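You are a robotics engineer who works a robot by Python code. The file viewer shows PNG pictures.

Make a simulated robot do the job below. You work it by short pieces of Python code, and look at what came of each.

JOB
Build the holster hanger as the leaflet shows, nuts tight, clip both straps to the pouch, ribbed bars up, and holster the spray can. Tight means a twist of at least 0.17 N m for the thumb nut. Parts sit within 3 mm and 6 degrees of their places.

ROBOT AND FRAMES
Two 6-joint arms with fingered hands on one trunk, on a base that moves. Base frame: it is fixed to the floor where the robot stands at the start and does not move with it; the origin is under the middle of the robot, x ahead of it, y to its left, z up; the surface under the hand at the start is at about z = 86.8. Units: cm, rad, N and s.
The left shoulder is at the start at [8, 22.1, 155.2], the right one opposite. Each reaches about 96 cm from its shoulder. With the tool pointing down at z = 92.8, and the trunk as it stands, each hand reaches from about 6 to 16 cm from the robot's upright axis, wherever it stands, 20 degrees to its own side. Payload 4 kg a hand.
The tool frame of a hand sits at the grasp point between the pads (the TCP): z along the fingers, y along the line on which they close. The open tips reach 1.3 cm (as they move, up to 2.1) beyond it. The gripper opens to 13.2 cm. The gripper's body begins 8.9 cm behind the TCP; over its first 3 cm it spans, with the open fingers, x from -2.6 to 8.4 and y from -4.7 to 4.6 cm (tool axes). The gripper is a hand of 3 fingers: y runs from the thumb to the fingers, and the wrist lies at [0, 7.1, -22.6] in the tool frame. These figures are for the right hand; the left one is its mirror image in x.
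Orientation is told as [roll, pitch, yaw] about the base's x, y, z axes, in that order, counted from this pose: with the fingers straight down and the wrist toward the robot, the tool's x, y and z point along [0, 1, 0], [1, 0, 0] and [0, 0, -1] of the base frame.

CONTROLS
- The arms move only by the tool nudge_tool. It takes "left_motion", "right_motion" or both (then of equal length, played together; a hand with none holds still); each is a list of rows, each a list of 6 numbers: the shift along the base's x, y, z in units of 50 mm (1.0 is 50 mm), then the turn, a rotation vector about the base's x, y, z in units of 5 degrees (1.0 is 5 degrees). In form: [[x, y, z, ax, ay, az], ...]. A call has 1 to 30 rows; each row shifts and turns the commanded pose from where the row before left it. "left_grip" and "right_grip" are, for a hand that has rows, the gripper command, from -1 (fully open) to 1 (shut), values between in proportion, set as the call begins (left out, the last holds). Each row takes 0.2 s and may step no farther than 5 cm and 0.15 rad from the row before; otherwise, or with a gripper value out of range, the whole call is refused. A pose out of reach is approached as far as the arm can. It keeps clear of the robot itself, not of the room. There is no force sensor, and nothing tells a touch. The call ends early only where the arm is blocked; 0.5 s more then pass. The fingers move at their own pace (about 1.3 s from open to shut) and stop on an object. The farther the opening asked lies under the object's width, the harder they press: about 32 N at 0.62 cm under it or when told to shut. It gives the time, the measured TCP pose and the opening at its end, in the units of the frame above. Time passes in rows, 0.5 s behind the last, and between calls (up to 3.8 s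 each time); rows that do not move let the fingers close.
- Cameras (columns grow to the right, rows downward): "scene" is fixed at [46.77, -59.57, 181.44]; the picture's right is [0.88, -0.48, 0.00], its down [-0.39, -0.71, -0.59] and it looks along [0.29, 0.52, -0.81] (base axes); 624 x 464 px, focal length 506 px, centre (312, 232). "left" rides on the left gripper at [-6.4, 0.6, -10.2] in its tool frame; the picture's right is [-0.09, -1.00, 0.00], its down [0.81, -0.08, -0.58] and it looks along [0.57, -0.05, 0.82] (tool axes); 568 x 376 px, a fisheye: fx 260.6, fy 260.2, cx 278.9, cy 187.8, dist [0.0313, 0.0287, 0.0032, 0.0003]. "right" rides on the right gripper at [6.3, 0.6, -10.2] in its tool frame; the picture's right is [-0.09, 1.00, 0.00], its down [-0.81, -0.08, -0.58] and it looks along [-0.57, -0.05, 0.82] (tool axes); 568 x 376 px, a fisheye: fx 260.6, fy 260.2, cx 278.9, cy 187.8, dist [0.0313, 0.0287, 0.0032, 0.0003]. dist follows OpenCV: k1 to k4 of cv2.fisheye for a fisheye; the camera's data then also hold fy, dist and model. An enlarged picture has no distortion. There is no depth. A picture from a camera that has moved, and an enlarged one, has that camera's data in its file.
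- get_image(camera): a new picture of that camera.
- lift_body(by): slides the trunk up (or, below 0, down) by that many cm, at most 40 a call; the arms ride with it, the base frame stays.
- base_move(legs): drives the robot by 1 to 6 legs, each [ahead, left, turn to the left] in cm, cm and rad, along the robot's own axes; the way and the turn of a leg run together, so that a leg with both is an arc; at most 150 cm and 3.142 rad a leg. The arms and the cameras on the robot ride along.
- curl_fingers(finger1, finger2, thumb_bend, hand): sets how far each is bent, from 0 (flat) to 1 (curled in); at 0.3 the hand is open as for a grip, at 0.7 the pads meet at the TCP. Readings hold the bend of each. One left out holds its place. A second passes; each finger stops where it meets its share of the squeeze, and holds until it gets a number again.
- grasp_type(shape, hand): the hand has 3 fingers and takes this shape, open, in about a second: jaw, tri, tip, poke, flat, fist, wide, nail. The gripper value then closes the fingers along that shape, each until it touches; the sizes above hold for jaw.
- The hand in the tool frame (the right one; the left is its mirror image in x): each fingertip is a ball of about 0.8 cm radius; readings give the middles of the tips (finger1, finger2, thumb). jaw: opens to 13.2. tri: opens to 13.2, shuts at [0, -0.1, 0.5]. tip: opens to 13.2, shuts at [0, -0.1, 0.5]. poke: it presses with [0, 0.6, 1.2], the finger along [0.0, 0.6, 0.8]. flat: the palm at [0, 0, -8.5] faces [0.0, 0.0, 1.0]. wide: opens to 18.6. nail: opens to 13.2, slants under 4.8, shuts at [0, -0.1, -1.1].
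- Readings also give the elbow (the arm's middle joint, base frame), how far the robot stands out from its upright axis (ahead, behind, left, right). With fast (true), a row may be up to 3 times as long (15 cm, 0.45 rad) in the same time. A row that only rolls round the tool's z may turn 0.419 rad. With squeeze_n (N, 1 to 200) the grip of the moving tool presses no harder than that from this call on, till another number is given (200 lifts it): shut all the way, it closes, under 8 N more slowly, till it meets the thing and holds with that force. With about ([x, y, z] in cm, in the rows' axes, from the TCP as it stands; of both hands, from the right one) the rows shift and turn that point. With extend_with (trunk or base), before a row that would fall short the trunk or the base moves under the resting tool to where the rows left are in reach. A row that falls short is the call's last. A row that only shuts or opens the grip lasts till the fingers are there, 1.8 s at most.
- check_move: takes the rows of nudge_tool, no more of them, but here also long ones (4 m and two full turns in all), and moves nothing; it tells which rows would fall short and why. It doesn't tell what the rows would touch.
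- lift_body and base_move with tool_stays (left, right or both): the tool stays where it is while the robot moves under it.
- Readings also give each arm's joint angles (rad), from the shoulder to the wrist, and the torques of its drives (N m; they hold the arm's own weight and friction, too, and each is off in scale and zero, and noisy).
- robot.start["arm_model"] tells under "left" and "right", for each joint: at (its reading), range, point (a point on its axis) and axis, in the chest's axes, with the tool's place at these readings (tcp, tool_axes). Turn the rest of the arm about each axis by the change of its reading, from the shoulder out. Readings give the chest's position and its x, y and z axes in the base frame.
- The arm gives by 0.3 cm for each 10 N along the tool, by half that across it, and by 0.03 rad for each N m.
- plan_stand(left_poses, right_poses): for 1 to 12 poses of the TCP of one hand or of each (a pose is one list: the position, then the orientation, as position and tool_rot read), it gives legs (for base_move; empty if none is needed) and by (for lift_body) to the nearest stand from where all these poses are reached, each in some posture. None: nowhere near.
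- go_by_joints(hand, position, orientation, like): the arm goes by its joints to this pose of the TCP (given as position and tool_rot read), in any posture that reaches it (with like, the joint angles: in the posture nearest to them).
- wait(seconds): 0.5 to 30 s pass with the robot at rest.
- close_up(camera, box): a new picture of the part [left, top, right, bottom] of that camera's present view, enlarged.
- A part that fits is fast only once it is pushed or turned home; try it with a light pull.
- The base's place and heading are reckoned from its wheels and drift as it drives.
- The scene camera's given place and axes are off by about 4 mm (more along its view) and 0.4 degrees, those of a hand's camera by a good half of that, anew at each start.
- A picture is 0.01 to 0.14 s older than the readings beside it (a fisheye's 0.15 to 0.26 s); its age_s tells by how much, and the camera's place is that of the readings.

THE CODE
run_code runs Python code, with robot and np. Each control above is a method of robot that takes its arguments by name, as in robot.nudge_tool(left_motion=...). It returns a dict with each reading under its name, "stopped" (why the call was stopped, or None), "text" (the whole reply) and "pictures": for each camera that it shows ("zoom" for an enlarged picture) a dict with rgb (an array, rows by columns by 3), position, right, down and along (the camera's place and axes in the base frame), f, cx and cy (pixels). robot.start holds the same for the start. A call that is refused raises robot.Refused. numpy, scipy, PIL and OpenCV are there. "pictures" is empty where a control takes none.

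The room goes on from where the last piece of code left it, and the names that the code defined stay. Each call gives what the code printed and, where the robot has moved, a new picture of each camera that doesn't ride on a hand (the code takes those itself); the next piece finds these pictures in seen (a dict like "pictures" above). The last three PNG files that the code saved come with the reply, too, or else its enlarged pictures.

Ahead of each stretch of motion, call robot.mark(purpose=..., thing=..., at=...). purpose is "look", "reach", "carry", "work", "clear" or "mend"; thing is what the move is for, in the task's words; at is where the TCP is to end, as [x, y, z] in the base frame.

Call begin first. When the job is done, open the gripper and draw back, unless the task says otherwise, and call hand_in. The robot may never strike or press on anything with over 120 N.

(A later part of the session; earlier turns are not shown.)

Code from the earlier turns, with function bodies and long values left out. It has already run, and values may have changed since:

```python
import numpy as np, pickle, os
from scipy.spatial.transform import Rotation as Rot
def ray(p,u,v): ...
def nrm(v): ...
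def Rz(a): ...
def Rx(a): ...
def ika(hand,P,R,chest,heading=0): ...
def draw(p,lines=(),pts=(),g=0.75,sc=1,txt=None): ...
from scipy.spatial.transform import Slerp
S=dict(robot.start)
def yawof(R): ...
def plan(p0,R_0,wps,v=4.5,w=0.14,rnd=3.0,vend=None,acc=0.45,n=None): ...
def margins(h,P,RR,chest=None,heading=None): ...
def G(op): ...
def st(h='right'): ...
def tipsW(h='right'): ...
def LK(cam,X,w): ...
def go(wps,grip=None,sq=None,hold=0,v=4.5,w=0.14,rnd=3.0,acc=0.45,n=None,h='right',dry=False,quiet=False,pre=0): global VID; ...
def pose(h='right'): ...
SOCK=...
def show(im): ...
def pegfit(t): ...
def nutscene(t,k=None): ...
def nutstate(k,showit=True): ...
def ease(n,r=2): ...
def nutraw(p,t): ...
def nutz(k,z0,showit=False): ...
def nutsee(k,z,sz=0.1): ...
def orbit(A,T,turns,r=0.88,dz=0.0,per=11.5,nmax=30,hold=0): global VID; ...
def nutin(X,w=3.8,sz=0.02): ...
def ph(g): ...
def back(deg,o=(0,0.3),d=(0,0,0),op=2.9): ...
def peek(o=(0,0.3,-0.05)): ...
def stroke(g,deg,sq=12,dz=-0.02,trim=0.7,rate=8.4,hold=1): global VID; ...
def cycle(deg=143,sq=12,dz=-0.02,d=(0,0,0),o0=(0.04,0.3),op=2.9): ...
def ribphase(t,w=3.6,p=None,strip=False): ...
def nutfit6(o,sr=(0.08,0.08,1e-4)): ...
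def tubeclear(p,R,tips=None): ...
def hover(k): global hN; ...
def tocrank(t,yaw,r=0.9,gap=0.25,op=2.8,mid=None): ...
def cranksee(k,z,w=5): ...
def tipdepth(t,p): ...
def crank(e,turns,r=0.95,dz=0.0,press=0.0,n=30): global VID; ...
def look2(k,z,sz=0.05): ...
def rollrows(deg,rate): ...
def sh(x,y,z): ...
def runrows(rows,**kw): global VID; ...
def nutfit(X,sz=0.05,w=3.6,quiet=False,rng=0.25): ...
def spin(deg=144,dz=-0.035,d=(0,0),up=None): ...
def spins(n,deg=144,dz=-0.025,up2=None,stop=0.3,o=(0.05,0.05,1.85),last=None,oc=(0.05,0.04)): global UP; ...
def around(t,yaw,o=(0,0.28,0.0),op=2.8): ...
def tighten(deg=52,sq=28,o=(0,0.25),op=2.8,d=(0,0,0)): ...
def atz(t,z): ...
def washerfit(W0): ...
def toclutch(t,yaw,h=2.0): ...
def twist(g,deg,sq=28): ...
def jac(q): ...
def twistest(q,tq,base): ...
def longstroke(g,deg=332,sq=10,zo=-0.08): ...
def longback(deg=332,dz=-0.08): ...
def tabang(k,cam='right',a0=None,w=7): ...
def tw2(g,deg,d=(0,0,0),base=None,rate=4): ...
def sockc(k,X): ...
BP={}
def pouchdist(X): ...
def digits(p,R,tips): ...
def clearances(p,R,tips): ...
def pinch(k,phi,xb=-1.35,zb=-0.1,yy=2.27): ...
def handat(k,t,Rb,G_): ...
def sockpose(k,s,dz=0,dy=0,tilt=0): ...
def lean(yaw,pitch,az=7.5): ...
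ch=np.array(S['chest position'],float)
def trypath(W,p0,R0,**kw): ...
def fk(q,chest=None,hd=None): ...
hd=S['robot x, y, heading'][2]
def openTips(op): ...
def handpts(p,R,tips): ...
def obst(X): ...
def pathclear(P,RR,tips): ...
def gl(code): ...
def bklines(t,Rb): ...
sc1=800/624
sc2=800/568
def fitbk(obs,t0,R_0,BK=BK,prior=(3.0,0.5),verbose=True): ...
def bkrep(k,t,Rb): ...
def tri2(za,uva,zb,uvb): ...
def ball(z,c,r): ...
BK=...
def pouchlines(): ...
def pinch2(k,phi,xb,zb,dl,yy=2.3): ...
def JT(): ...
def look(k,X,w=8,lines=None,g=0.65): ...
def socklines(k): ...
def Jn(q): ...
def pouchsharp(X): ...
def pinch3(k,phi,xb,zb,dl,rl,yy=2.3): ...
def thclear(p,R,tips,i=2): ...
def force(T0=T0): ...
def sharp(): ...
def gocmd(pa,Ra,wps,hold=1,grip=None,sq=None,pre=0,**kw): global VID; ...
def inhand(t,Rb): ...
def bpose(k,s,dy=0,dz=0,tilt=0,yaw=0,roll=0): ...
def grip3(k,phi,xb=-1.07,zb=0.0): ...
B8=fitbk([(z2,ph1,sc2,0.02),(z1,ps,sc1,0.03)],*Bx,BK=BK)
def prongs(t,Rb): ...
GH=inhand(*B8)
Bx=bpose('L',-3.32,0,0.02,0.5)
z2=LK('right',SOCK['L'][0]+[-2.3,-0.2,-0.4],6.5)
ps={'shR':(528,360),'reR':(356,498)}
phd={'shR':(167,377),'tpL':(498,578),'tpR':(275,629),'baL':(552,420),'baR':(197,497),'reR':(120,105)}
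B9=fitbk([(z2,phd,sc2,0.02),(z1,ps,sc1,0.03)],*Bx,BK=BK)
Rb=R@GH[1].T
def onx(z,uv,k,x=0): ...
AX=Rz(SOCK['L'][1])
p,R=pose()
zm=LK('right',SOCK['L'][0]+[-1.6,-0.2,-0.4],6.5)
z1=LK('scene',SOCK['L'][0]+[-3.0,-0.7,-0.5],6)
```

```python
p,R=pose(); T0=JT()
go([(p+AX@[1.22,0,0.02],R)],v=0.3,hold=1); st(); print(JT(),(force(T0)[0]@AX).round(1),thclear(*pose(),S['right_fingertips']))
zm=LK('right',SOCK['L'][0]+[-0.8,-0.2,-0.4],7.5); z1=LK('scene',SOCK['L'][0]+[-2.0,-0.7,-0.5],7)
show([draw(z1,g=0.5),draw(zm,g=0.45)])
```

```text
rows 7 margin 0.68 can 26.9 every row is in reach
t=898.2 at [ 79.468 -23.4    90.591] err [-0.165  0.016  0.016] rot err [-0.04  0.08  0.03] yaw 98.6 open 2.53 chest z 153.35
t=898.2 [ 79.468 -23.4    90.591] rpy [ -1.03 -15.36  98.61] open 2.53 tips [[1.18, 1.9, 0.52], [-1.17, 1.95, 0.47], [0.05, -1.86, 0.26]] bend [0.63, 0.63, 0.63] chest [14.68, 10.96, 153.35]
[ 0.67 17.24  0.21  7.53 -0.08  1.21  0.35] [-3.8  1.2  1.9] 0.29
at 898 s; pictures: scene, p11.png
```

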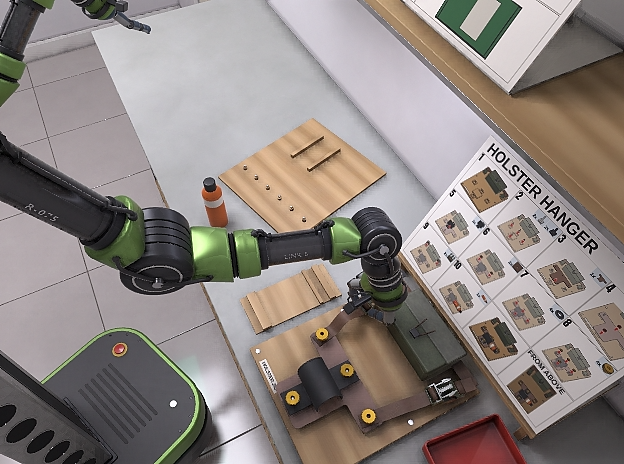

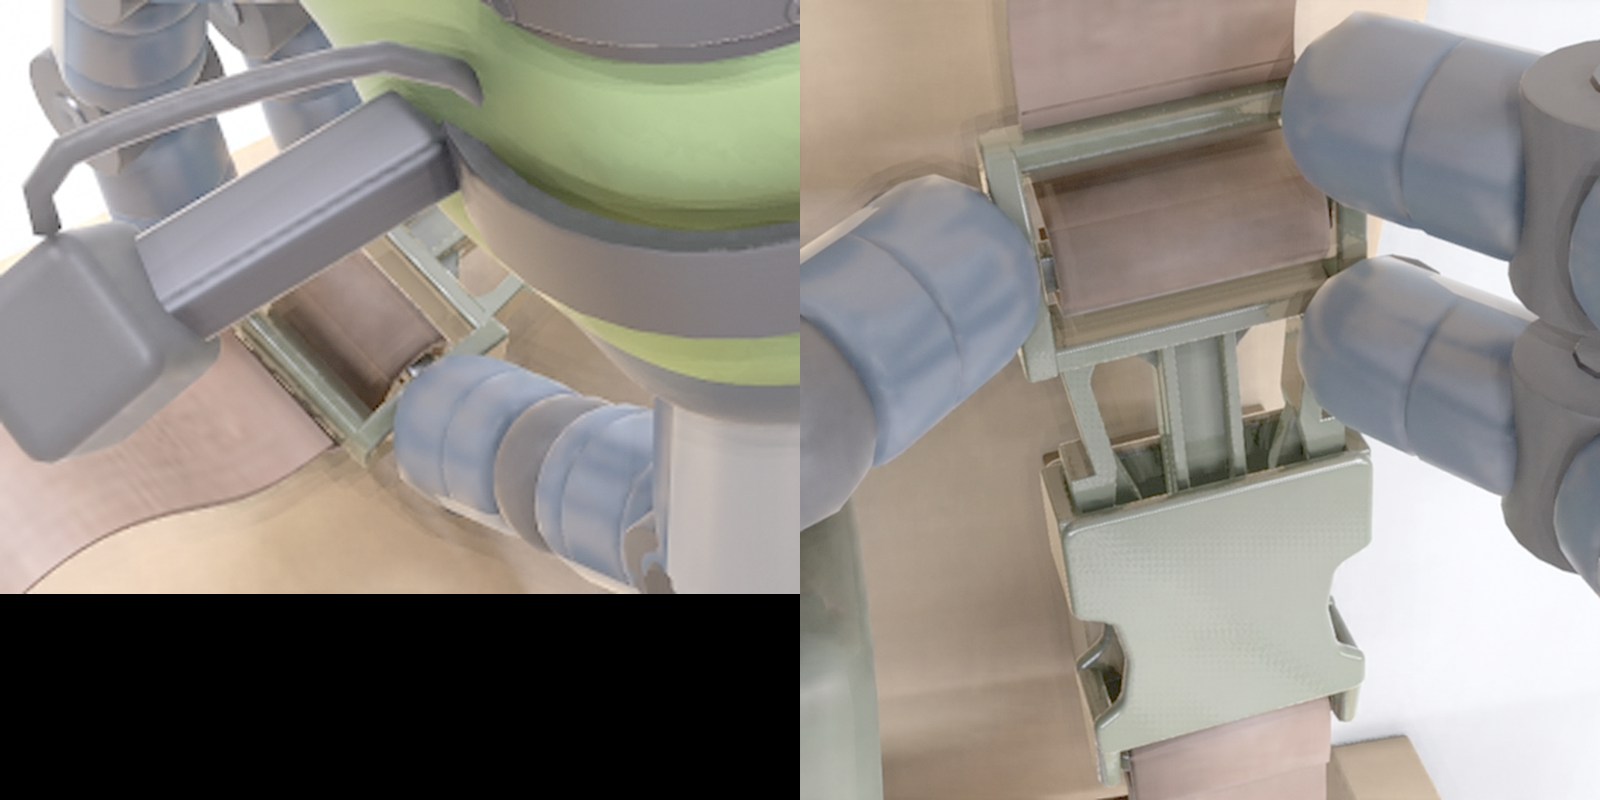

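```python
def SP(k,x,y,z): return SOCK[k][0]+Rz(SOCK[k][1])@[x,y,z-0.475]
to=np.array(openTips(3.6)); to[:,1]=[2.58,2.58,-2.68]
p,R=pose(); print([sockc('L',p+R@t).round(2)+[0,0,0.475] for t in to])
Rp=AX@grip3('L',-8)[1]; Rm=Slerp([0,1],Rot.from_matrix([R,Rp]))(0.45).as_matrix()
def atf(X,R,t=to[1]): return (X-R@t,R)
W=[atf(SP('L',-3.6,1.5,1.6),Rm),atf(SP('L',-4.95,-0.1,1.1),Rp),atf(SP('L',-4.9,-0.1,0.22),Rp),atf(SP('L',-2.62,-0.1,0.22),Rp)]
P,RR=plan(p,R,W,v=[1.2,1.2,1.0,0.45],w=0.1,rnd=[0.6,0.4,0.25])
for p_,R_ in zip(P,RR.as_matrix()): print([(sockc('L',p_+R_@t)+[0,0,0.475]).round(1).tolist() for t in to],thclear(p_,R_,to))
print(margins('right',P,RR).min())
```

```text
[array([-4.11 ,  1.98 ,  1.245]), array([-1.71 ,  2.01 ,  1.285]), array([-2.82 , -3.11 ,  0.015])]
[[-4.1, 2.0, 1.2], [-1.7, 2.0, 1.3], [-2.8, -3.1, 0.0]] 0.05
[[-4.5, 1.9, 1.3], [-2.1, 1.9, 1.4], [-3.2, -3.2, 0.2]] 0.43
[[-5.4, 1.6, 1.6], [-3.0, 1.7, 1.5], [-4.1, -3.5, 0.7]] 1.25
[[-6.3, 1.1, 1.7], [-3.9, 1.1, 1.5], [-5.1, -4.1, 1.1]] 2.12
[[-7.1, 0.2, 1.5], [-4.7, 0.2, 1.2], [-5.9, -5.1, 1.3]] 2.71
[[-7.3, -0.1, 0.7], [-4.9, -0.1, 0.4], [-6.1, -5.4, 0.7]] 2.7
[[-6.8, -0.1, 0.6], [-4.5, -0.1, 0.2], [-5.6, -5.4, 0.5]] 2.25
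[[-6.4, -0.1, 0.6], [-4.0, -0.1, 0.2], [-5.2, -5.4, 0.5]] 1.83
[[-6.0, -0.1, 0.6], [-3.6, -0.1, 0.2], [-4.7, -5.4, 0.5]] 1.4
[[-5.5, -0.1, 0.6], [-3.1, -0.1, 0.2], [-4.3, -5.4, 0.5]] 0.99
[[-5.2, -0.1, 0.6], [-2.8, -0.1, 0.2], [-3.9, -5.4, 0.5]] 0.65
[[-5.0, -0.1, 0.6], [-2.6, -0.1, 0.2], [-3.8, -5.4, 0.5]] 0.49
0.61
at 898 s; pictures: none, as the robot has not moved
```

```python
W[0]=atf(SP('L',-3.6,1.7,1.75),Rm)
robot.mark(purpose='work',thing='strap buckle',at=W[-1][0].tolist())
go(W,grip=G(3.6),sq=200,pre=2,v=[1.2,1.2,1.0,0.45],w=0.1,rnd=[0.6,0.4,0.25],hold=1); st(); print(JT(),(force(T0)[0]@AX).round(1),[(sockc('L',t)+[0,0,0.475]).round(2) for t in tipsW()])
zm=LK('right',SOCK['L'][0]+[-0.3,-0.2,-0.4],8.5); z1=LK('scene',SOCK['L'][0]+[-0.5,-0.3,-0.5],9)
show([draw(z1,g=0.5),draw(zm,g=0.45)])
```

```text
rows 14 margin 0.61 can 25.1 every row is in reach
t=902.0 at [ 77.579 -25.74   90.577] err [-1.301 -0.187  0.17 ] rot err [0.19 1.21 1.31] yaw 98.9 open 3.49 chest z 153.41
t=902.0 [ 77.579 -25.74   90.577] rpy [ 9.17 -0.34 98.95] open 3.49 tips [[1.2, 2.6, 0.5], [-1.17, 2.52, 0.47], [0.03, -2.7, 0.39]] bend [0.59, 0.6, 0.6] chest [14.03, 11.02, 153.41]
[-6.56 28.95 -0.06 10.79  1.75  7.94  4.  ] [-34.5   5.5  17.1] [array([-6.38, -0.12,  0.77]), array([-4.03, -0.15,  0.42]), array([-5.08, -5.39,  0.65])]
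at 902 s; pictures: scene, p0.png
```

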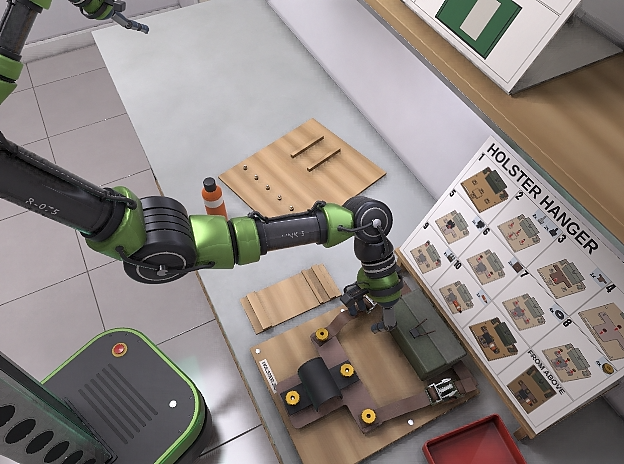

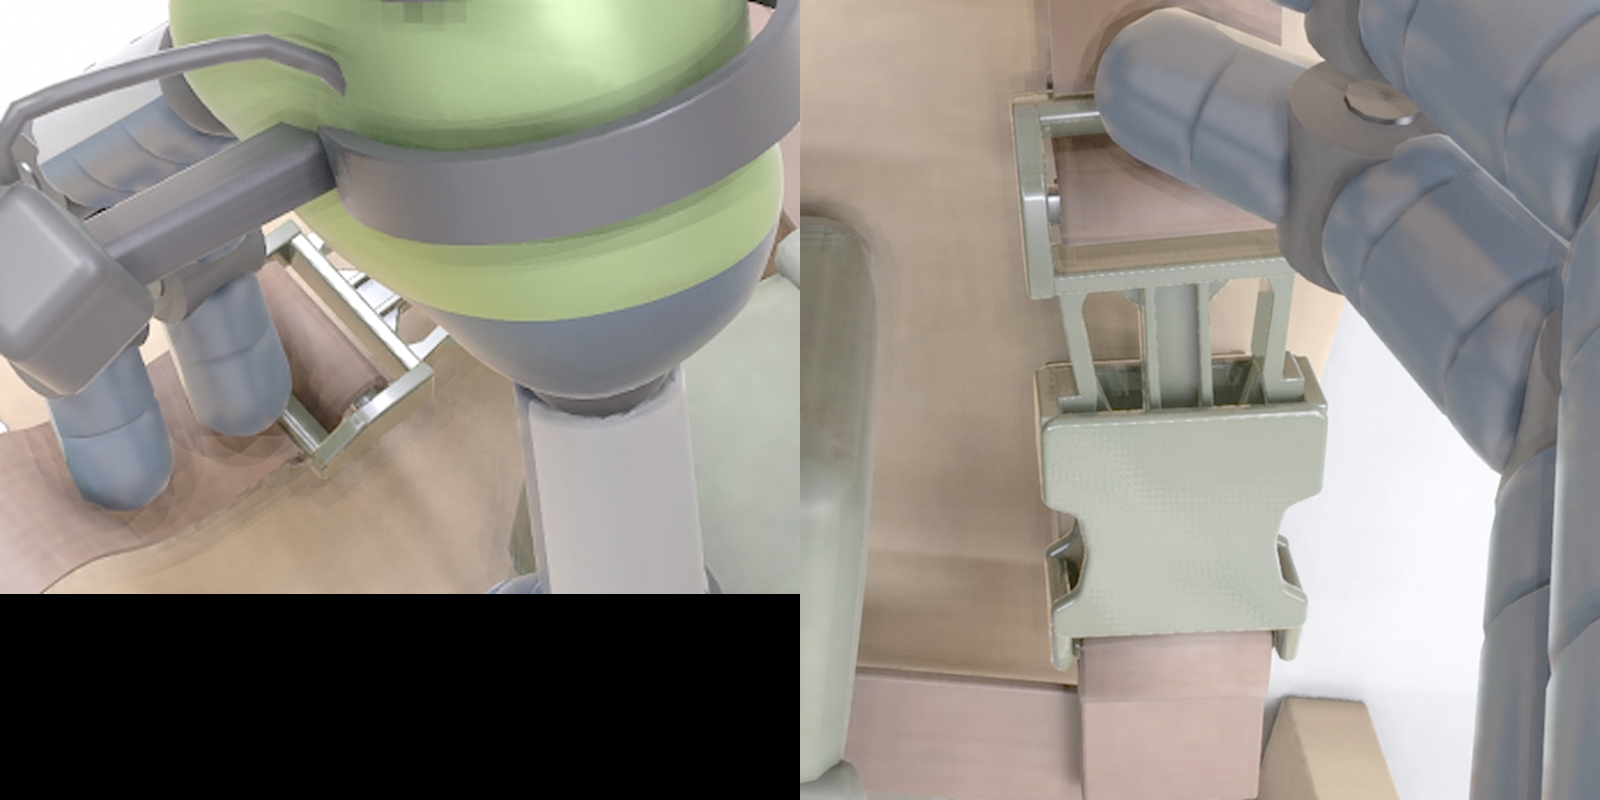

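```python
pc,Rc=W[-1]
W=[atf(SP('L',-4.6,-0.1,0.25),Rp),atf(SP('L',-4.55,-0.1,-0.27),Rp),atf(SP('L',-2.68,-0.1,-0.27),Rp)]
robot.mark(purpose='mend',thing='strap buckle',at=W[-1][0].tolist())
T0=np.array([0.5,15.0,-0.7,6.2,-0.3,0.1,-0.1])
gocmd(pc,Rc,W,v=[0.9,0.5,0.42],rnd=[0.2,0.2]); print((force(T0)[0]@AX).round(1),[(sockc('L',t)+[0,0,0.475]).round(2) for t in tipsW()])
zm=LK('right',SOCK['L'][0]+[-0.3,-0.2,-0.4],8.5); z1=LK('scene',SOCK['L'][0]+[-1.5,-0.3,-0.5],9)
show([draw(z1,g=0.5),draw(zm,g=0.45)])
```

```text
rows 11 t=904.5 at [ 78.446 -25.66   90.081] err [-0.376 -0.099  0.163] rot err [0.12 0.27 0.55]
[[1.2, 2.6, 0.5], [-1.18, 2.62, 0.5], [0.03, -2.7, 0.39]] [0.59, 0.59, 0.6] [-2.07 21.97 -0.12  7.51  0.23  3.19  1.54] F [-12.9  -0.3  -1.6]
[-14.2   3.    5.4] [array([-5.47, -0.14,  0.24]), array([-3.11, -0.1 , -0.1 ]), array([-4.24, -5.43,  0.17])]
at 904 s; pictures: scene, p1.png
```

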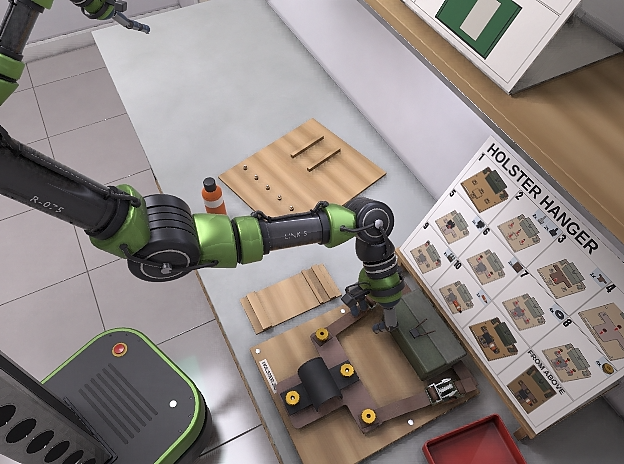

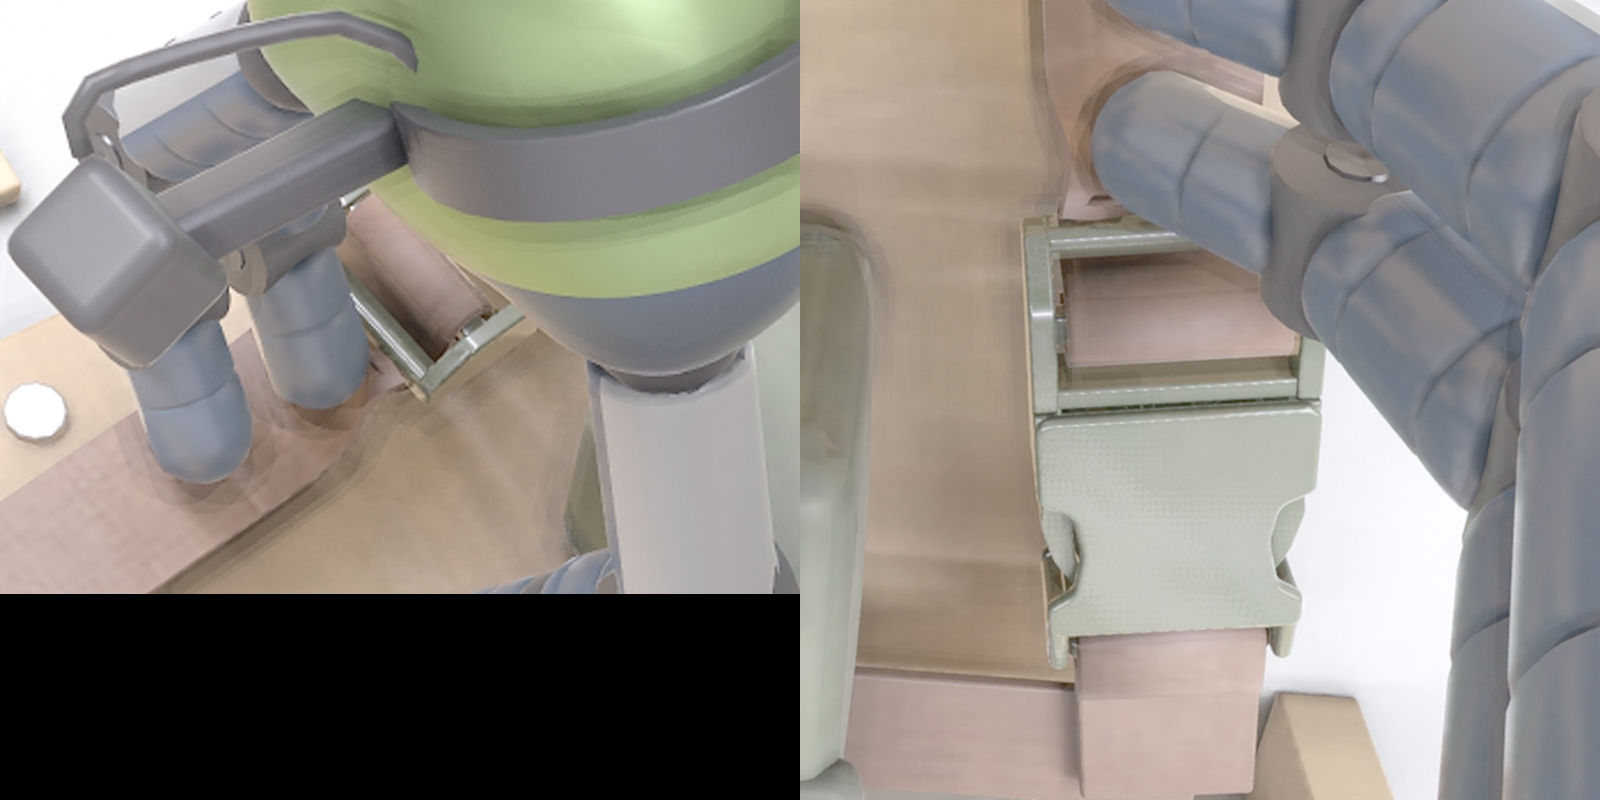

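```python
Bx=bpose('L',0,-0.1)
za=LK('right',SP('L',0.9,-0.1,0.3),4.6); zb=LK('right',SP('L',1.3,-1.5,0.3),2.6); zc=LK('right',SP('L',1.3,1.3,0.3),2.6)
show([draw(za,g=0.5),draw(za,prongs(*Bx),g=0.5),draw(zb,g=0.5),draw(zc,g=0.5)])
```

```text
at 904 s; pictures: p2.png
```

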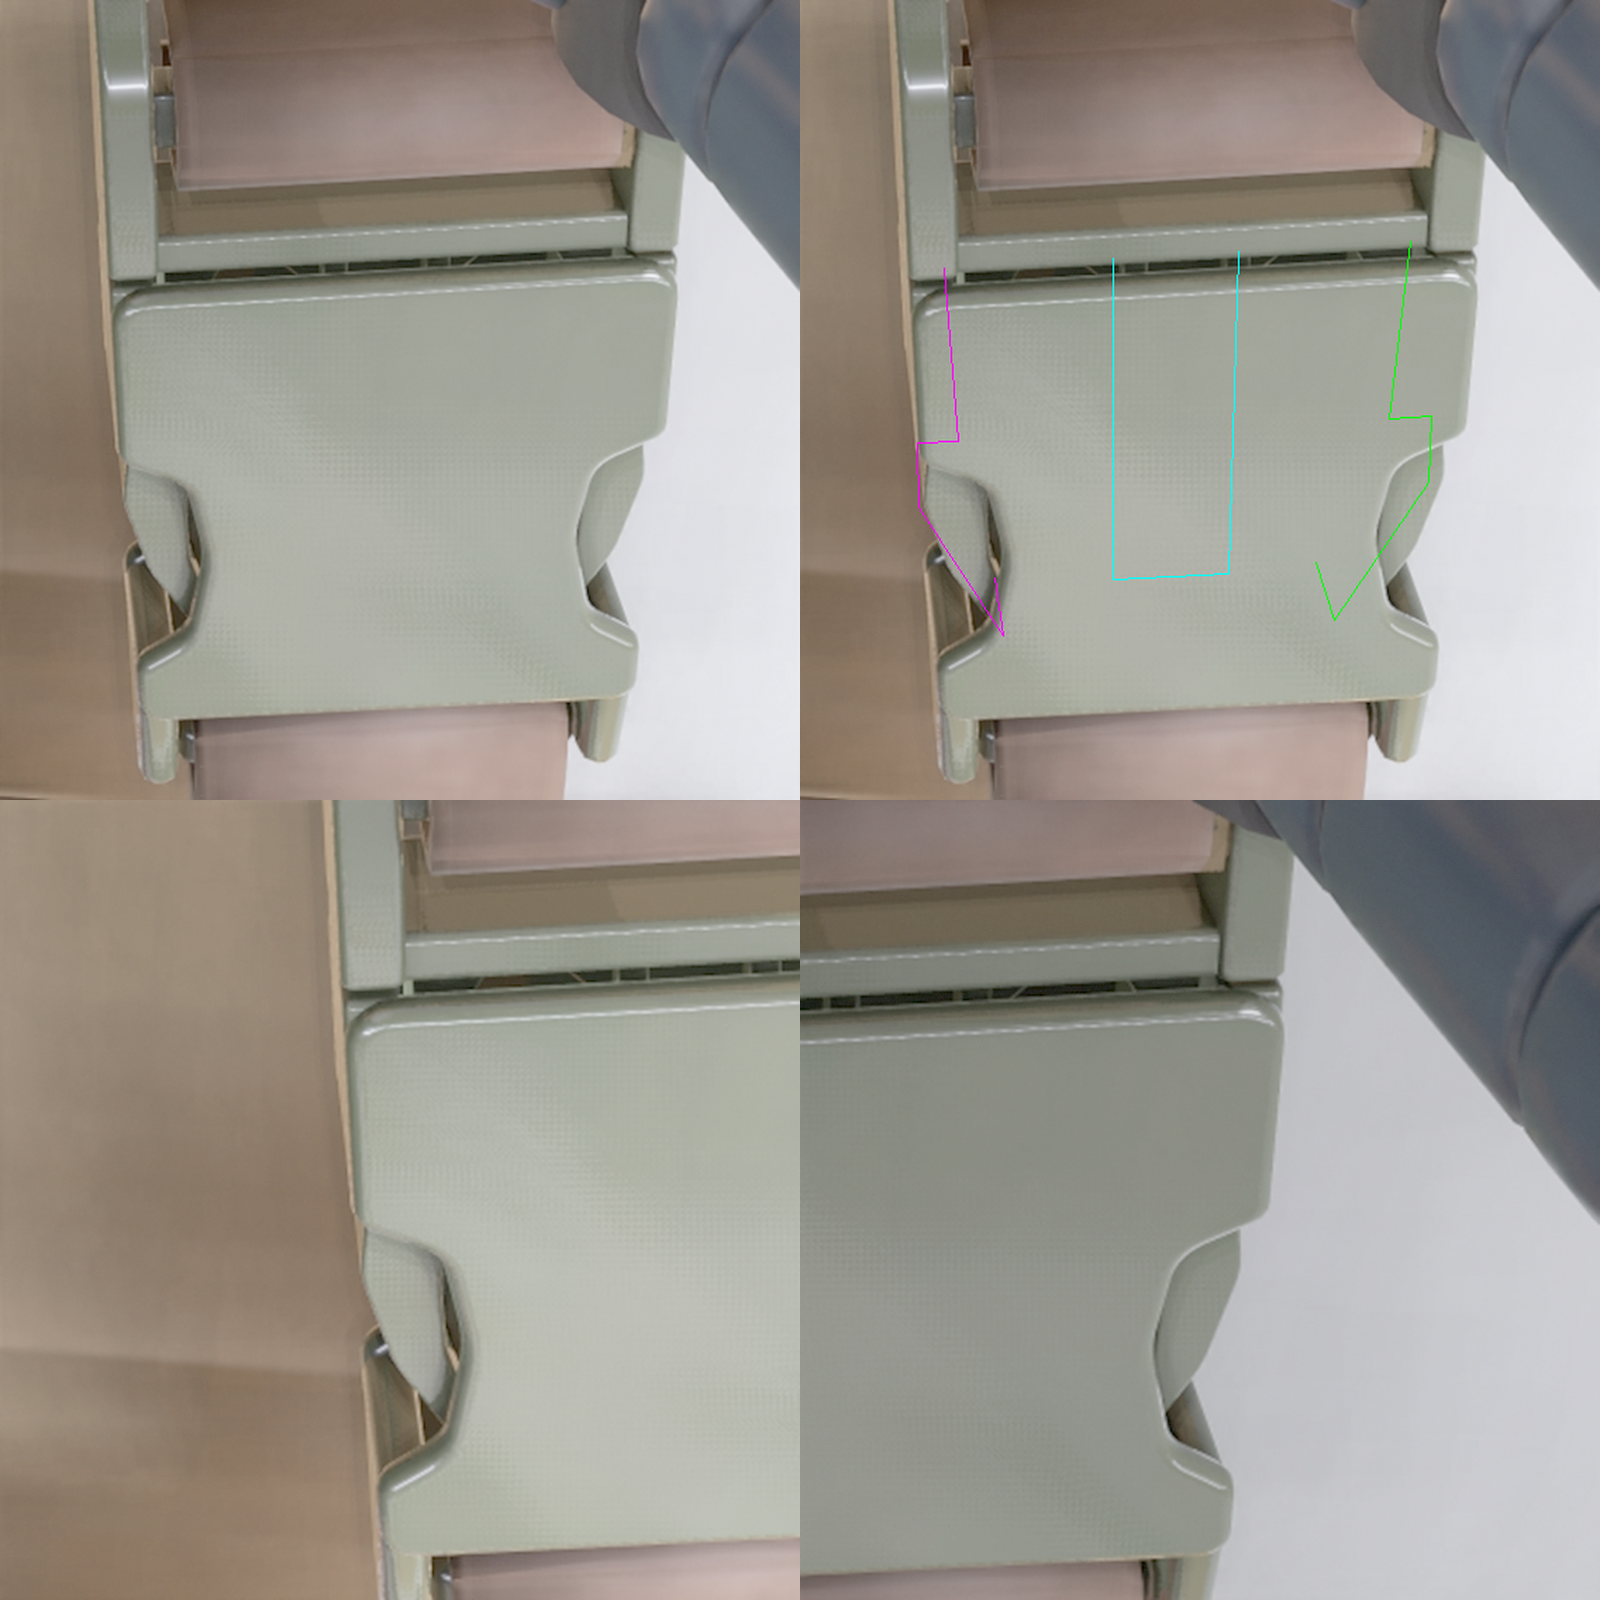

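```python
t2,Rb2=BP['R']
ze=LK('scene',t2+Rb2@[0.3,0,0],7); zd=LK('right',t2+Rb2@[-0.2,0.8,0],7)
show([draw(ze,g=0.6),draw(zd,g=0.5)] if zd else [draw(ze,g=0.6)])
A_=Rz(np.radians(-2.45)); print('corner R',sockc('R',np.array([85.3,-33.8,89.75])+A_@[-4.2,-7.65,0]),'corner L',sockc('L',np.array([85.3,-33.8,89.75])+A_@[-4.2,7.65,0]))
tR=np.array([[1.2,2.6,0.5],[-1.2,2.42,0.5],[0,-2.42,0.42]])
for off in (0.15,-0.2,-0.5):
  Bx=bpose('R',-0.1,off,1.0,28,(off-0.15)*6.5)
  for xb in (-1.2,-1.45,-1.7):
    for rl in (0,4):
        Gx=pinch3('R',9,xb,0.08,0,rl,yy=2.42); p,R=handat('R',*Bx,Gx); cam=p+R@[8.4,0.6,-9.0]
        sm=max(s for s in np.arange(-3,0.5,0.05) if thclear(*handat('R',*sockpose('R',s),Gx),tR,1)>0.05)
        print(off,xb,rl,'f2 clear',thclear(p,R,tR,1),'smax %.2f'%sm,'cam',cam.round(1),'f1',((p+R@tR[0]-Bx[0])@Bx[1]).round(2),(p+R@tR[0])[2].round(2),'f2 zb',((p+R@tR[1]-Bx[0])@Bx[1])[2].round(2),'mg',ika('right',p,R,ch,hd)[0][1].round(2))
```

```text
corner R [-1.243  3.34  -0.25 ] corner L [-1.267 -3.436 -0.25 ]
0.15 -1.2 0 f2 clear -0.36 smax -0.70 cam [ 67.3 -43.4  92.2] f1 [-3.54  2.06 -0.3 ] 88.6 f2 zb 0.08 mg 0.89
0.15 -1.2 4 f2 clear -0.29 smax -0.70 cam [ 67.2 -43.9  92.1] f1 [-3.54  2.08 -0.15] 88.73 f2 zb 0.25 mg 0.85
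0.15 -1.45 0 f2 clear -0.23 smax -0.45 cam [ 67.1 -43.4  92.1] f1 [-3.79  2.06 -0.3 ] 88.48 f2 zb 0.08 mg 0.88
0.15 -1.45 4 f2 clear -0.14 smax -0.45 cam [ 67.  -43.9  92. ] f1 [-3.79  2.08 -0.15] 88.61 f2 zb 0.25 mg 0.85
0.15 -1.7 0 f2 clear -0.06 smax -0.20 cam [ 66.9 -43.3  92. ] f1 [-4.04  2.06 -0.3 ] 88.36 f2 zb 0.08 mg 0.88
0.15 -1.7 4 f2 clear 0.03 smax -0.20 cam [ 66.8 -43.9  91.8] f1 [-4.04  2.08 -0.15] 88.49 f2 zb 0.25 mg 0.85
-0.2 -1.2 0 f2 clear -0.3 smax -0.70 cam [ 67.3 -43.2  92.2] f1 [-3.54  2.06 -0.3 ] 88.6 f2 zb 0.08 mg 0.89
-0.2 -1.2 4 f2 clear -0.19 smax -0.70 cam [ 67.2 -43.7  92.1] f1 [-3.54  2.08 -0.15] 88.73 f2 zb 0.25 mg 0.86
-0.2 -1.45 0 f2 clear -0.14 smax -0.45 cam [ 67.1 -43.1  92.1] f1 [-3.79  2.06 -0.3 ] 88.48 f2 zb 0.08 mg 0.89
-0.2 -1.45 4 f2 clear -0.03 smax -0.45 cam [ 67.  -43.7  92. ] f1 [-3.79  2.08 -0.15] 88.61 f2 zb 0.25 mg 0.86
-0.2 -1.7 0 f2 clear 0.04 smax -0.20 cam [ 66.8 -43.1  92. ] f1 [-4.04  2.06 -0.3 ] 88.36 f2 zb 0.08 mg 0.89
-0.2 -1.7 4 f2 clear 0.13 smax -0.20 cam [ 66.8 -43.6  91.8] f1 [-4.04  2.08 -0.15] 88.49 f2 zb 0.25 mg 0.86
-0.5 -1.2 0 f2 clear -0.25 smax -0.70 cam [ 67.3 -43.   92.2] f1 [-3.54  2.06 -0.3 ] 88.6 f2 zb 0.08 mg 0.9
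-0.5 -1.2 4 f2 clear -0.12 smax -0.70 cam [ 67.2 -43.6  92.1] f1 [-3.54  2.08 -0.15] 88.73 f2 zb 0.25 mg 0.87
-0.5 -1.45 0 f2 clear -0.07 smax -0.45 cam [ 67.1 -42.9  92.1] f1 [-3.79  2.06 -0.3 ] 88.48 f2 zb 0.08 mg 0.9
-0.5 -1.45 4 f2 clear 0.06 smax -0.45 cam [ 67.  -43.5  92. ] f1 [-3.79  2.08 -0.15] 88.61 f2 zb 0.25 mg 0.87
-0.5 -1.7 0 f2 clear 0.09 smax -0.20 cam [ 66.9 -42.9  92. ] f1 [-4.04  2.06 -0.3 ] 88.36 f2 zb 0.08 mg 0.9
-0.5 -1.7 4 f2 clear 0.2 smax -0.20 cam [ 66.8 -43.4  91.8] f1 [-4.04  2.08 -0.15] 88.49 f2 zb 0.25 mg 0.86
at 904 s; pictures: p3.png
```

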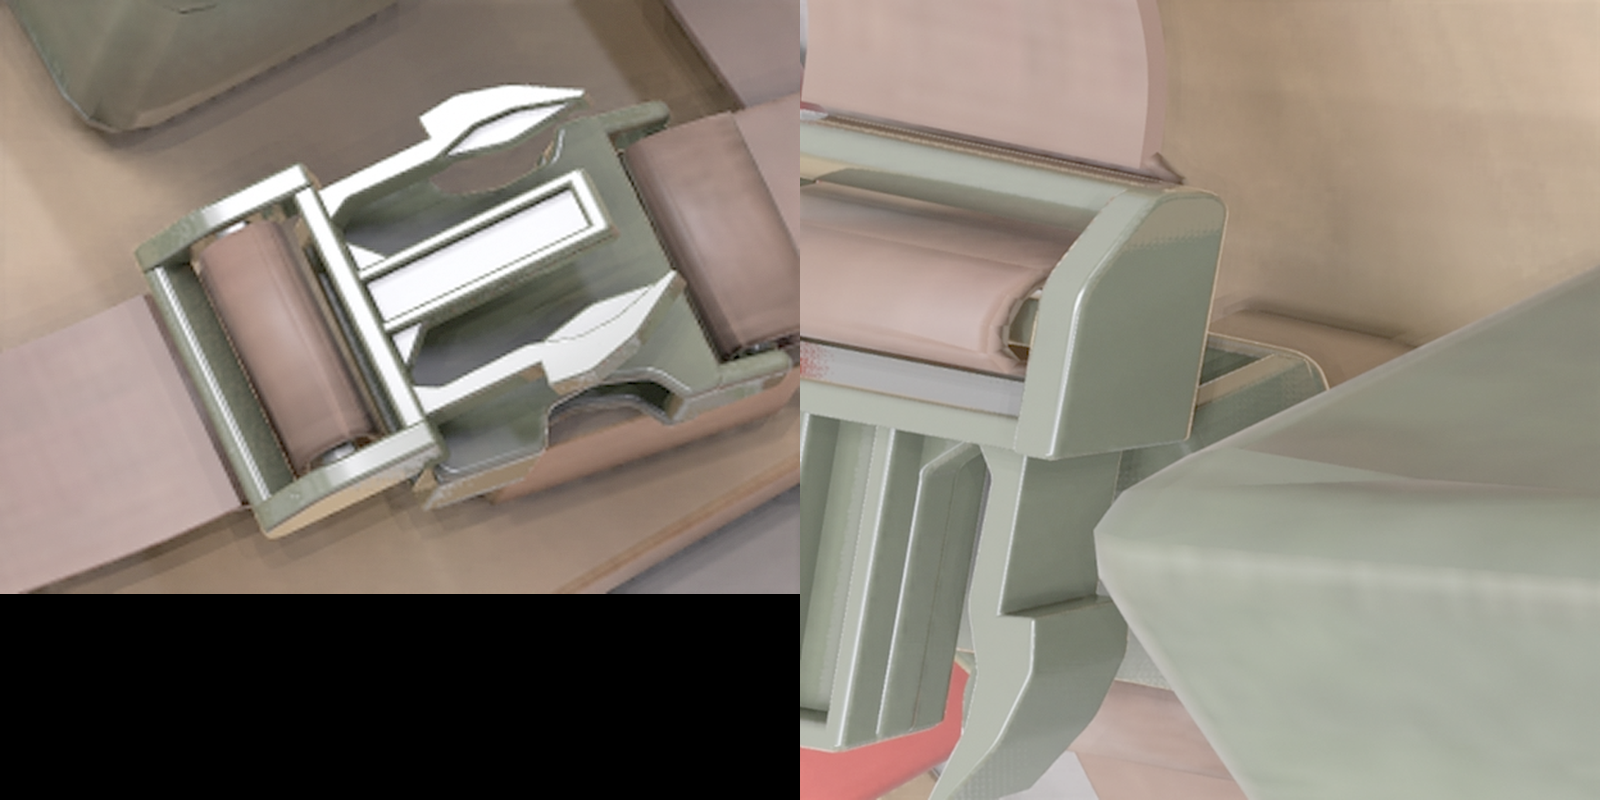

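```python
pc,Rc=W[-1]; KK='R'
Br=bpose('R',-0.1,0.15,1.0,27)
Gx=pinch3('R',10,-1.9,-0.05,1.0,2,yy=2.55); pg,Rg=handat('R',*Br,Gx); phv=pg-2.3*Rg[:,2]
Rm=Slerp([0,1],Rot.from_matrix([Rp,Rg]))
W1=[atf(SP('L',-3.9,-0.1,-0.15),Rp),atf(SP('L',-4.5,-0.3,3.0),Rp),(np.array([76.3,-36,94.2]),Rm(0.6).as_matrix()),(phv+[-0.8,0.3,1.2],Rg),(phv,Rg)]
P,RR=plan(pc,Rc,W1,v=[0.7,2.0,3.5,3.5,1.5],w=0.12,rnd=[0.4,1.5,2,0.8]); print(len(P)-1,margins('right',P,RR).min(),phv,yawof(Rg))
print([min(thclear(p,R,to,i) for i in range(3)) for p,R in zip(P,RR.as_matrix())]); print([round((p+R@[8.4,0.6,-9])[2],1) for p,R in zip(P,RR.as_matrix())], pathclear(P[4:],RR[4:],to))
robot.mark(purpose='reach',thing='strap buckle',at=phv.tolist())
gocmd(pc,Rc,W1,v=[0.7,2.0,3.5,3.5,1.5],w=0.12,rnd=[0.4,1.5,2,0.8])
z1=LK('scene',Br[0]+[-0.1,0,0],8); z2=LK('right',Br[0]+[-0.1,0,0],7.5)
show([draw(z1,g=0.6),draw(z2,g=0.55)]); zl=LK('scene',SP('L',-0.3,0,0),9); show(draw(zl,g=0.6,sc=1.3))
```

```text
13 0.59 [ 77.441 -44.131  91.453] 90.59436924913871
[np.float64(0.44), np.float64(0.67), np.float64(1.18), np.float64(1.91), np.float64(2.69), np.float64(2.94), np.float64(2.94), np.float64(3.02), np.float64(3.11), np.float64(2.91), np.float64(2.5), np.float64(2.12), np.float64(1.54), np.float64(1.28)]
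[np.float64(100.0), np.float64(100.0), np.float64(100.1), np.float64(100.8), np.float64(102.7), np.float64(102.8), np.float64(102.1), np.float64(101.2), np.float64(100.3), np.float64(98.8), np.float64(97.0), np.float64(95.0), np.float64(94.0), np.float64(93.6)] {'tube': (np.float64(4.1), 6), 'pouch': (np.float64(1.41), 9), 'board': (np.float64(0.64), 9), 'nuts': (np.float64(2.1), 9)}
rows 14 t=907.5 at [ 77.581 -44.257  91.535] err [ 0.14  -0.126  0.082] rot err [-0.08  0.07  0.08]
[[1.2, 2.6, 0.5], [-1.17, 2.57, 0.64], [0.03, -2.7, 0.39]] [0.59, 0.59, 0.6] [ 0.92 13.52 -0.29  5.88 -0.09  0.94 -0.07] F [-10.1   3.9   8.2]
at 908 s; pictures: scene, p4.png, p5.png
```

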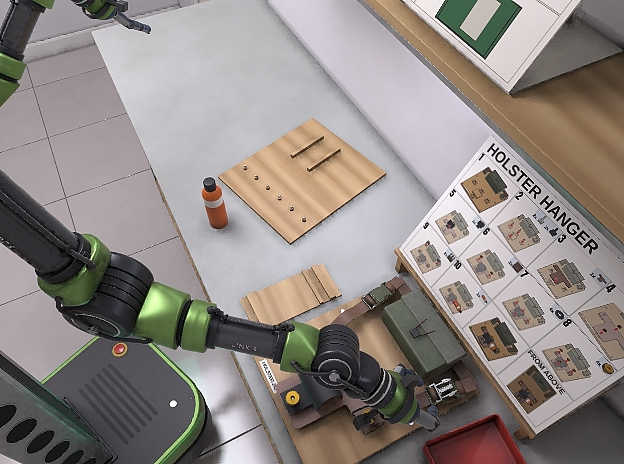

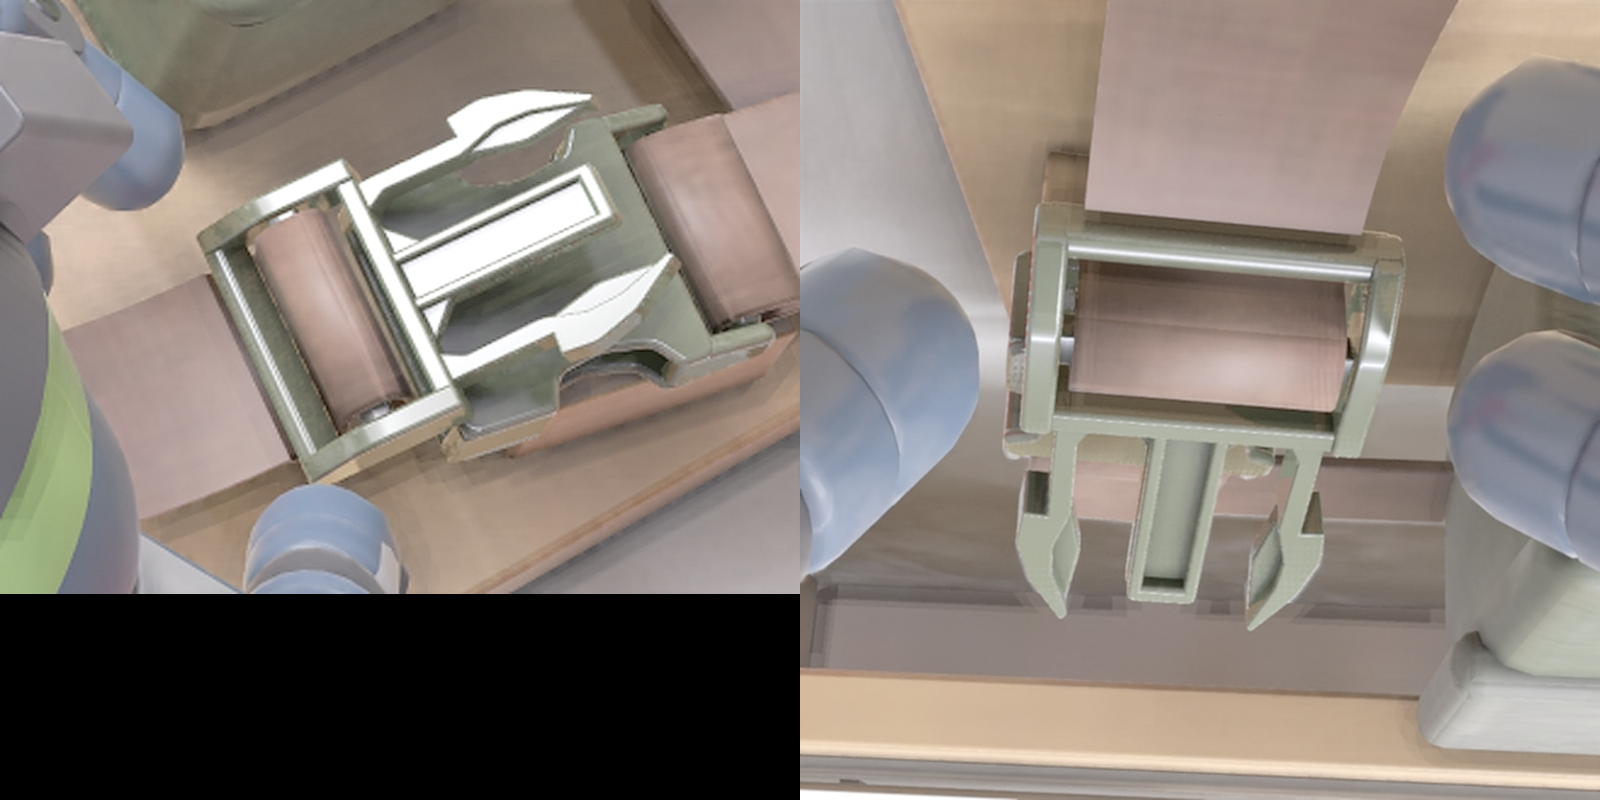

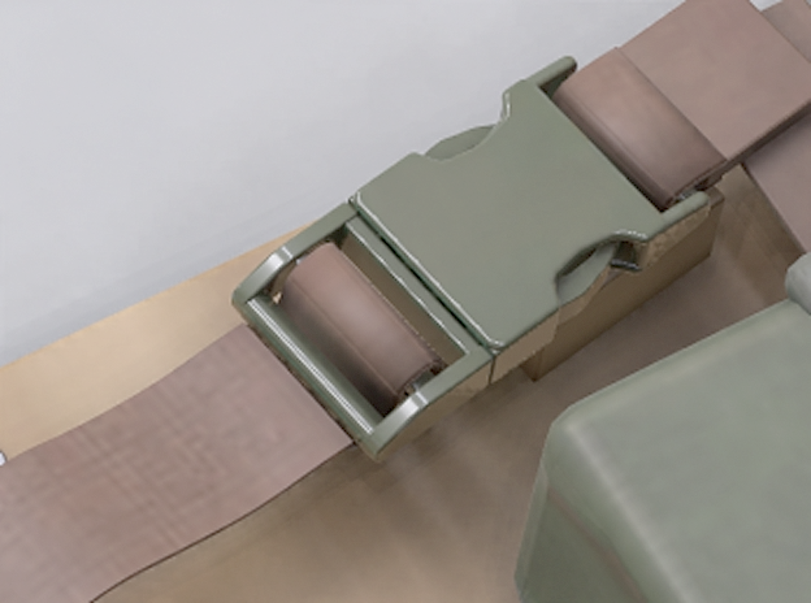

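```python
ps={'shL':(343,159),'shR':(459,404),'tpL':(590,95),'tpR':(670,254),'baL':(447,122),'baR':(566,356),'reL':(198,238),'reR':(308,480)}
phd={'shL':(560,457),'shR':(223,431),'tpL':(451,630),'tpR':(262,617),'baL':(522,535),'baR':(221,513),'reL':(603,250),'reR':(236,218)}
Br=fitbk([(z2,phd,sc2,0.02),(z1,ps,sc1,0.03)],*Br,BK=BK); bkrep('R',*Br)
for k in ps:
    X1,X2=tri2(z1,np.array(ps[k])/sc1,z2,np.array(phd[k])/sc2); print(k,np.round((X2-Br[0])@Br[1]-BK[k],2),np.round(X2-X1,2))
def sharpR():
    A=Rz(np.radians(-2.45)); o=np.array([85.3,-33.8,89.75]); hx,hy,hz=4.2,7.65,2.55
    return [o+np.array([[-hx,0,z],[-hx,-hy,z],[0,-hy,z]])@A.T for z in (-hz+0.13,hz)]+[o+np.array([[-hx,-hy,-hz],[-hx,-hy,hz]])@A.T]
za=LK('scene',SP('R',-1.5,2.5,0.5),9); zb=LK('right',SP('R',-1.5,2.5,0.5),10); tw=tipsW()
show([draw(z,sharpR()+[ball(z,c,r) for c,r in zip(tw,(0.8,0.8,0.88))],g=0.6) for z in (za,zb)])
```

```text
res [ 2.6 -1.3  2.  -0.   2.5  0.7  0.3  2.1  4.5 -0.8  2.3  0.7  2.8  2.4  3.9  2.6  0.9  2.   2.   4.3  1.2  3.   1.7  4.8  0.3  0.8 -0.8  3.6  1.5  2.7  3.2
  5.5]
R shoulder rel. slot [-0.03  0.12  1.01] roll -1.6 tilt 27.1 yaw 1.1 tips [array([2.72, 1.22, 2.4 ]), array([ 2.73, -0.88,  2.45])]
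shL [ 0.01 -0.05  0.03] [-0.   -0.1  -0.02]
shR [-0.02 -0.04  0.03] [-0.04 -0.15 -0.04]
tpL [ 0.01 -0.05 -0.02] [-0.01 -0.13 -0.03]
tpR [-0.   -0.01 -0.05] [-0.03 -0.14 -0.03]
baL [ 0.01 -0.09  0.02] [-0.01 -0.1  -0.02]
baR [ 0.04 -0.05 -0.05] [-0.03 -0.12 -0.03]
reL [-0.   -0.05 -0.06] [-0.01 -0.14 -0.03]
reR [-0.06 -0.08  0.01] [-0.08 -0.22 -0.06]
at 908 s; pictures: p6.png
```

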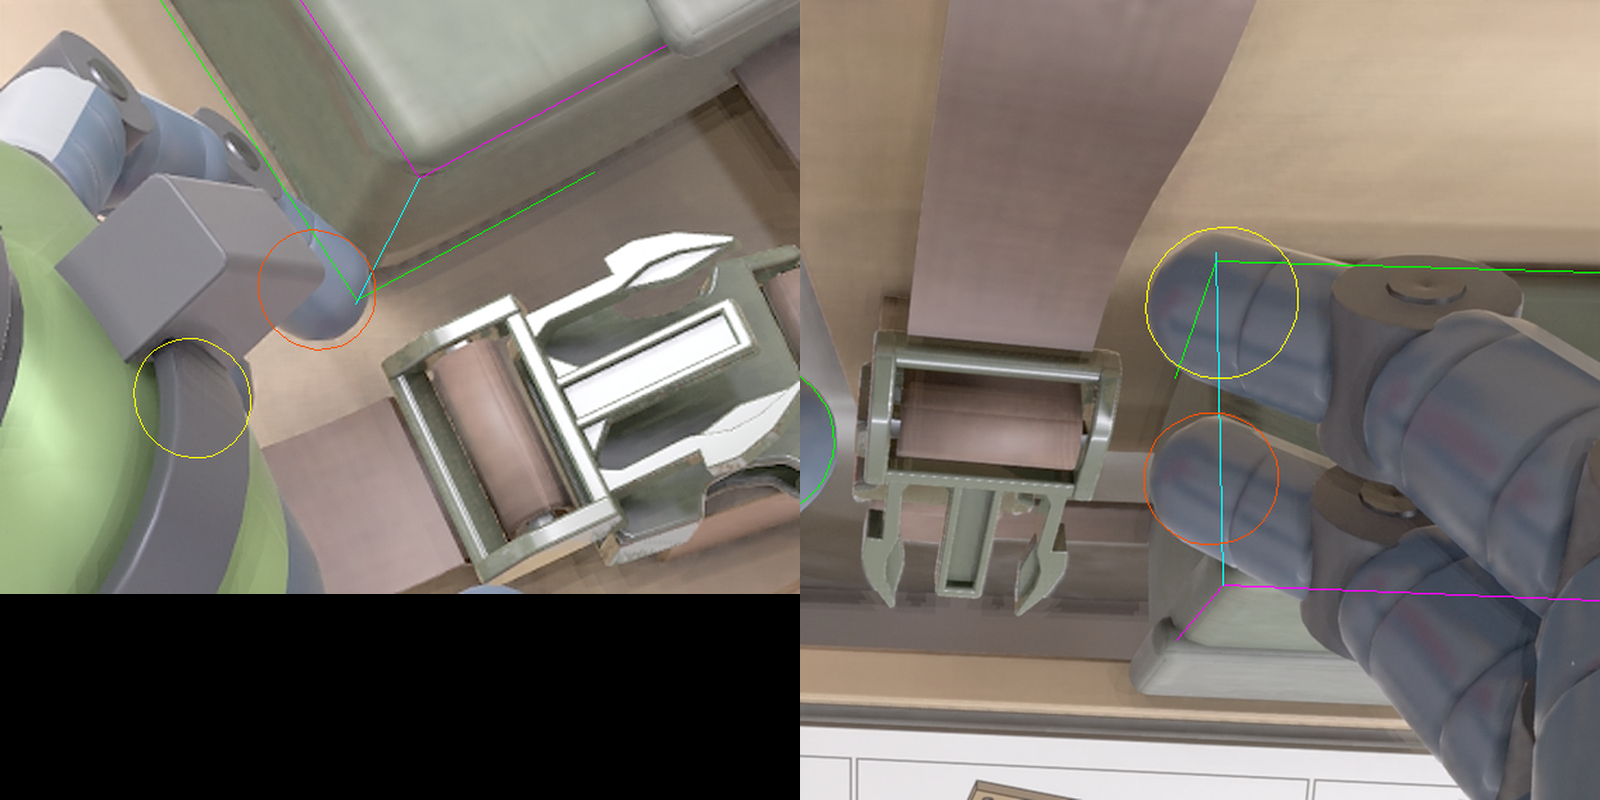

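```python
def pinchpts(fi,th,Bf,Bt,phi):
    """hand pose (in buckle axes) that puts tool point fi at Bf and the line fi-th along Bf-Bt"""
    fi,th,Bf,Bt=map(lambda v:np.array(v,float),(fi,th,Bf,Bt)); l=nrm(fi-th); z=np.array([0,0,1.0]); z=nrm(z-l*(z@l)); A=np.c_[l,z,np.cross(l,z)]
    lb=nrm(Bf-Bt); f=np.radians(phi); zb=np.array([np.sin(f),0,-np.cos(f)]); zb=nrm(zb-lb*(zb@lb)); R=np.c_[lb,zb,np.cross(lb,zb)]@A.T
    return Bf-R@fi,R
tN=np.array(S['right_fingertips']); DY=np.array([0,0.13,0])
def clr(p,R,t=tN): return [thclear(p+DY,R,t,i) for i in range(3)]
Bh=(Br[0]+[0,-0.05,0],Br[1])
for off,xf,xt,phi in ((-0.4,-1.65,-1.5,10),(-0.4,-1.65,-1.5,13),(-0.6,-1.6,-1.45,12),(-0.4,-1.75,-1.55,12),(-0.7,-1.6,-1.4,12)):
    Bx=(Bh[0]+Rz(SOCK['R'][1])@[0,off,0.05],Rz(np.radians(off*6.5))@Bh[1]@Rx(np.radians(-off*5)))
    Gx=pinchpts(tN[1],[0.03,-2.2,0.45],[xf,2.42,0.05],[xt,-2.5,0.02],phi); p,R=handat('R',*Bx,Gx)
    print(off,xf,phi,clr(p,R),'cam',(p+R@[8.4,0.6,-9]).round(1),'f1 z %.2f'%(p+R@tN[0])[2],((p+tN@R.T-Bx[0])@Bx[1]).round(2).tolist(),'yaw %.1f'%yawof(R))
```

```text
-0.4 -1.65 10 [np.float64(1.87), np.float64(0.08), np.float64(5.57)] cam [ 66.9 -44.2  92.1] f1 z 88.60 [[-3.92, 1.8, -0.24], [-1.65, 2.42, 0.05], [-1.37, -2.98, 0.08]] yaw 90.5
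-0.4 -1.65 13 [np.float64(1.82), np.float64(0.1), np.float64(5.57)] cam [ 66.8 -44.2  91.5] f1 z 88.50 [[-3.91, 1.8, -0.36], [-1.65, 2.42, 0.05], [-1.38, -2.98, 0.08]] yaw 90.2
-0.6 -1.6 12 [np.float64(1.86), np.float64(0.13), np.float64(5.74)] cam [ 66.8 -44.2  91.7] f1 z 88.58 [[-3.86, 1.8, -0.32], [-1.6, 2.42, 0.05], [-1.32, -2.98, 0.08]] yaw 89.4
-0.4 -1.75 12 [np.float64(1.91), np.float64(0.16), np.float64(5.56)] cam [ 66.8 -44.3  91.7] f1 z 88.49 [[-4.01, 1.78, -0.32], [-1.75, 2.42, 0.05], [-1.42, -2.98, 0.08]] yaw 90.8
-0.7 -1.6 12 [np.float64(1.9), np.float64(0.18), np.float64(5.82)] cam [ 66.8 -44.4  91.7] f1 z 88.60 [[-3.86, 1.78, -0.32], [-1.6, 2.42, 0.05], [-1.27, -2.98, 0.08]] yaw 89.5
at 908 s; pictures: none, as the robot has not moved
```

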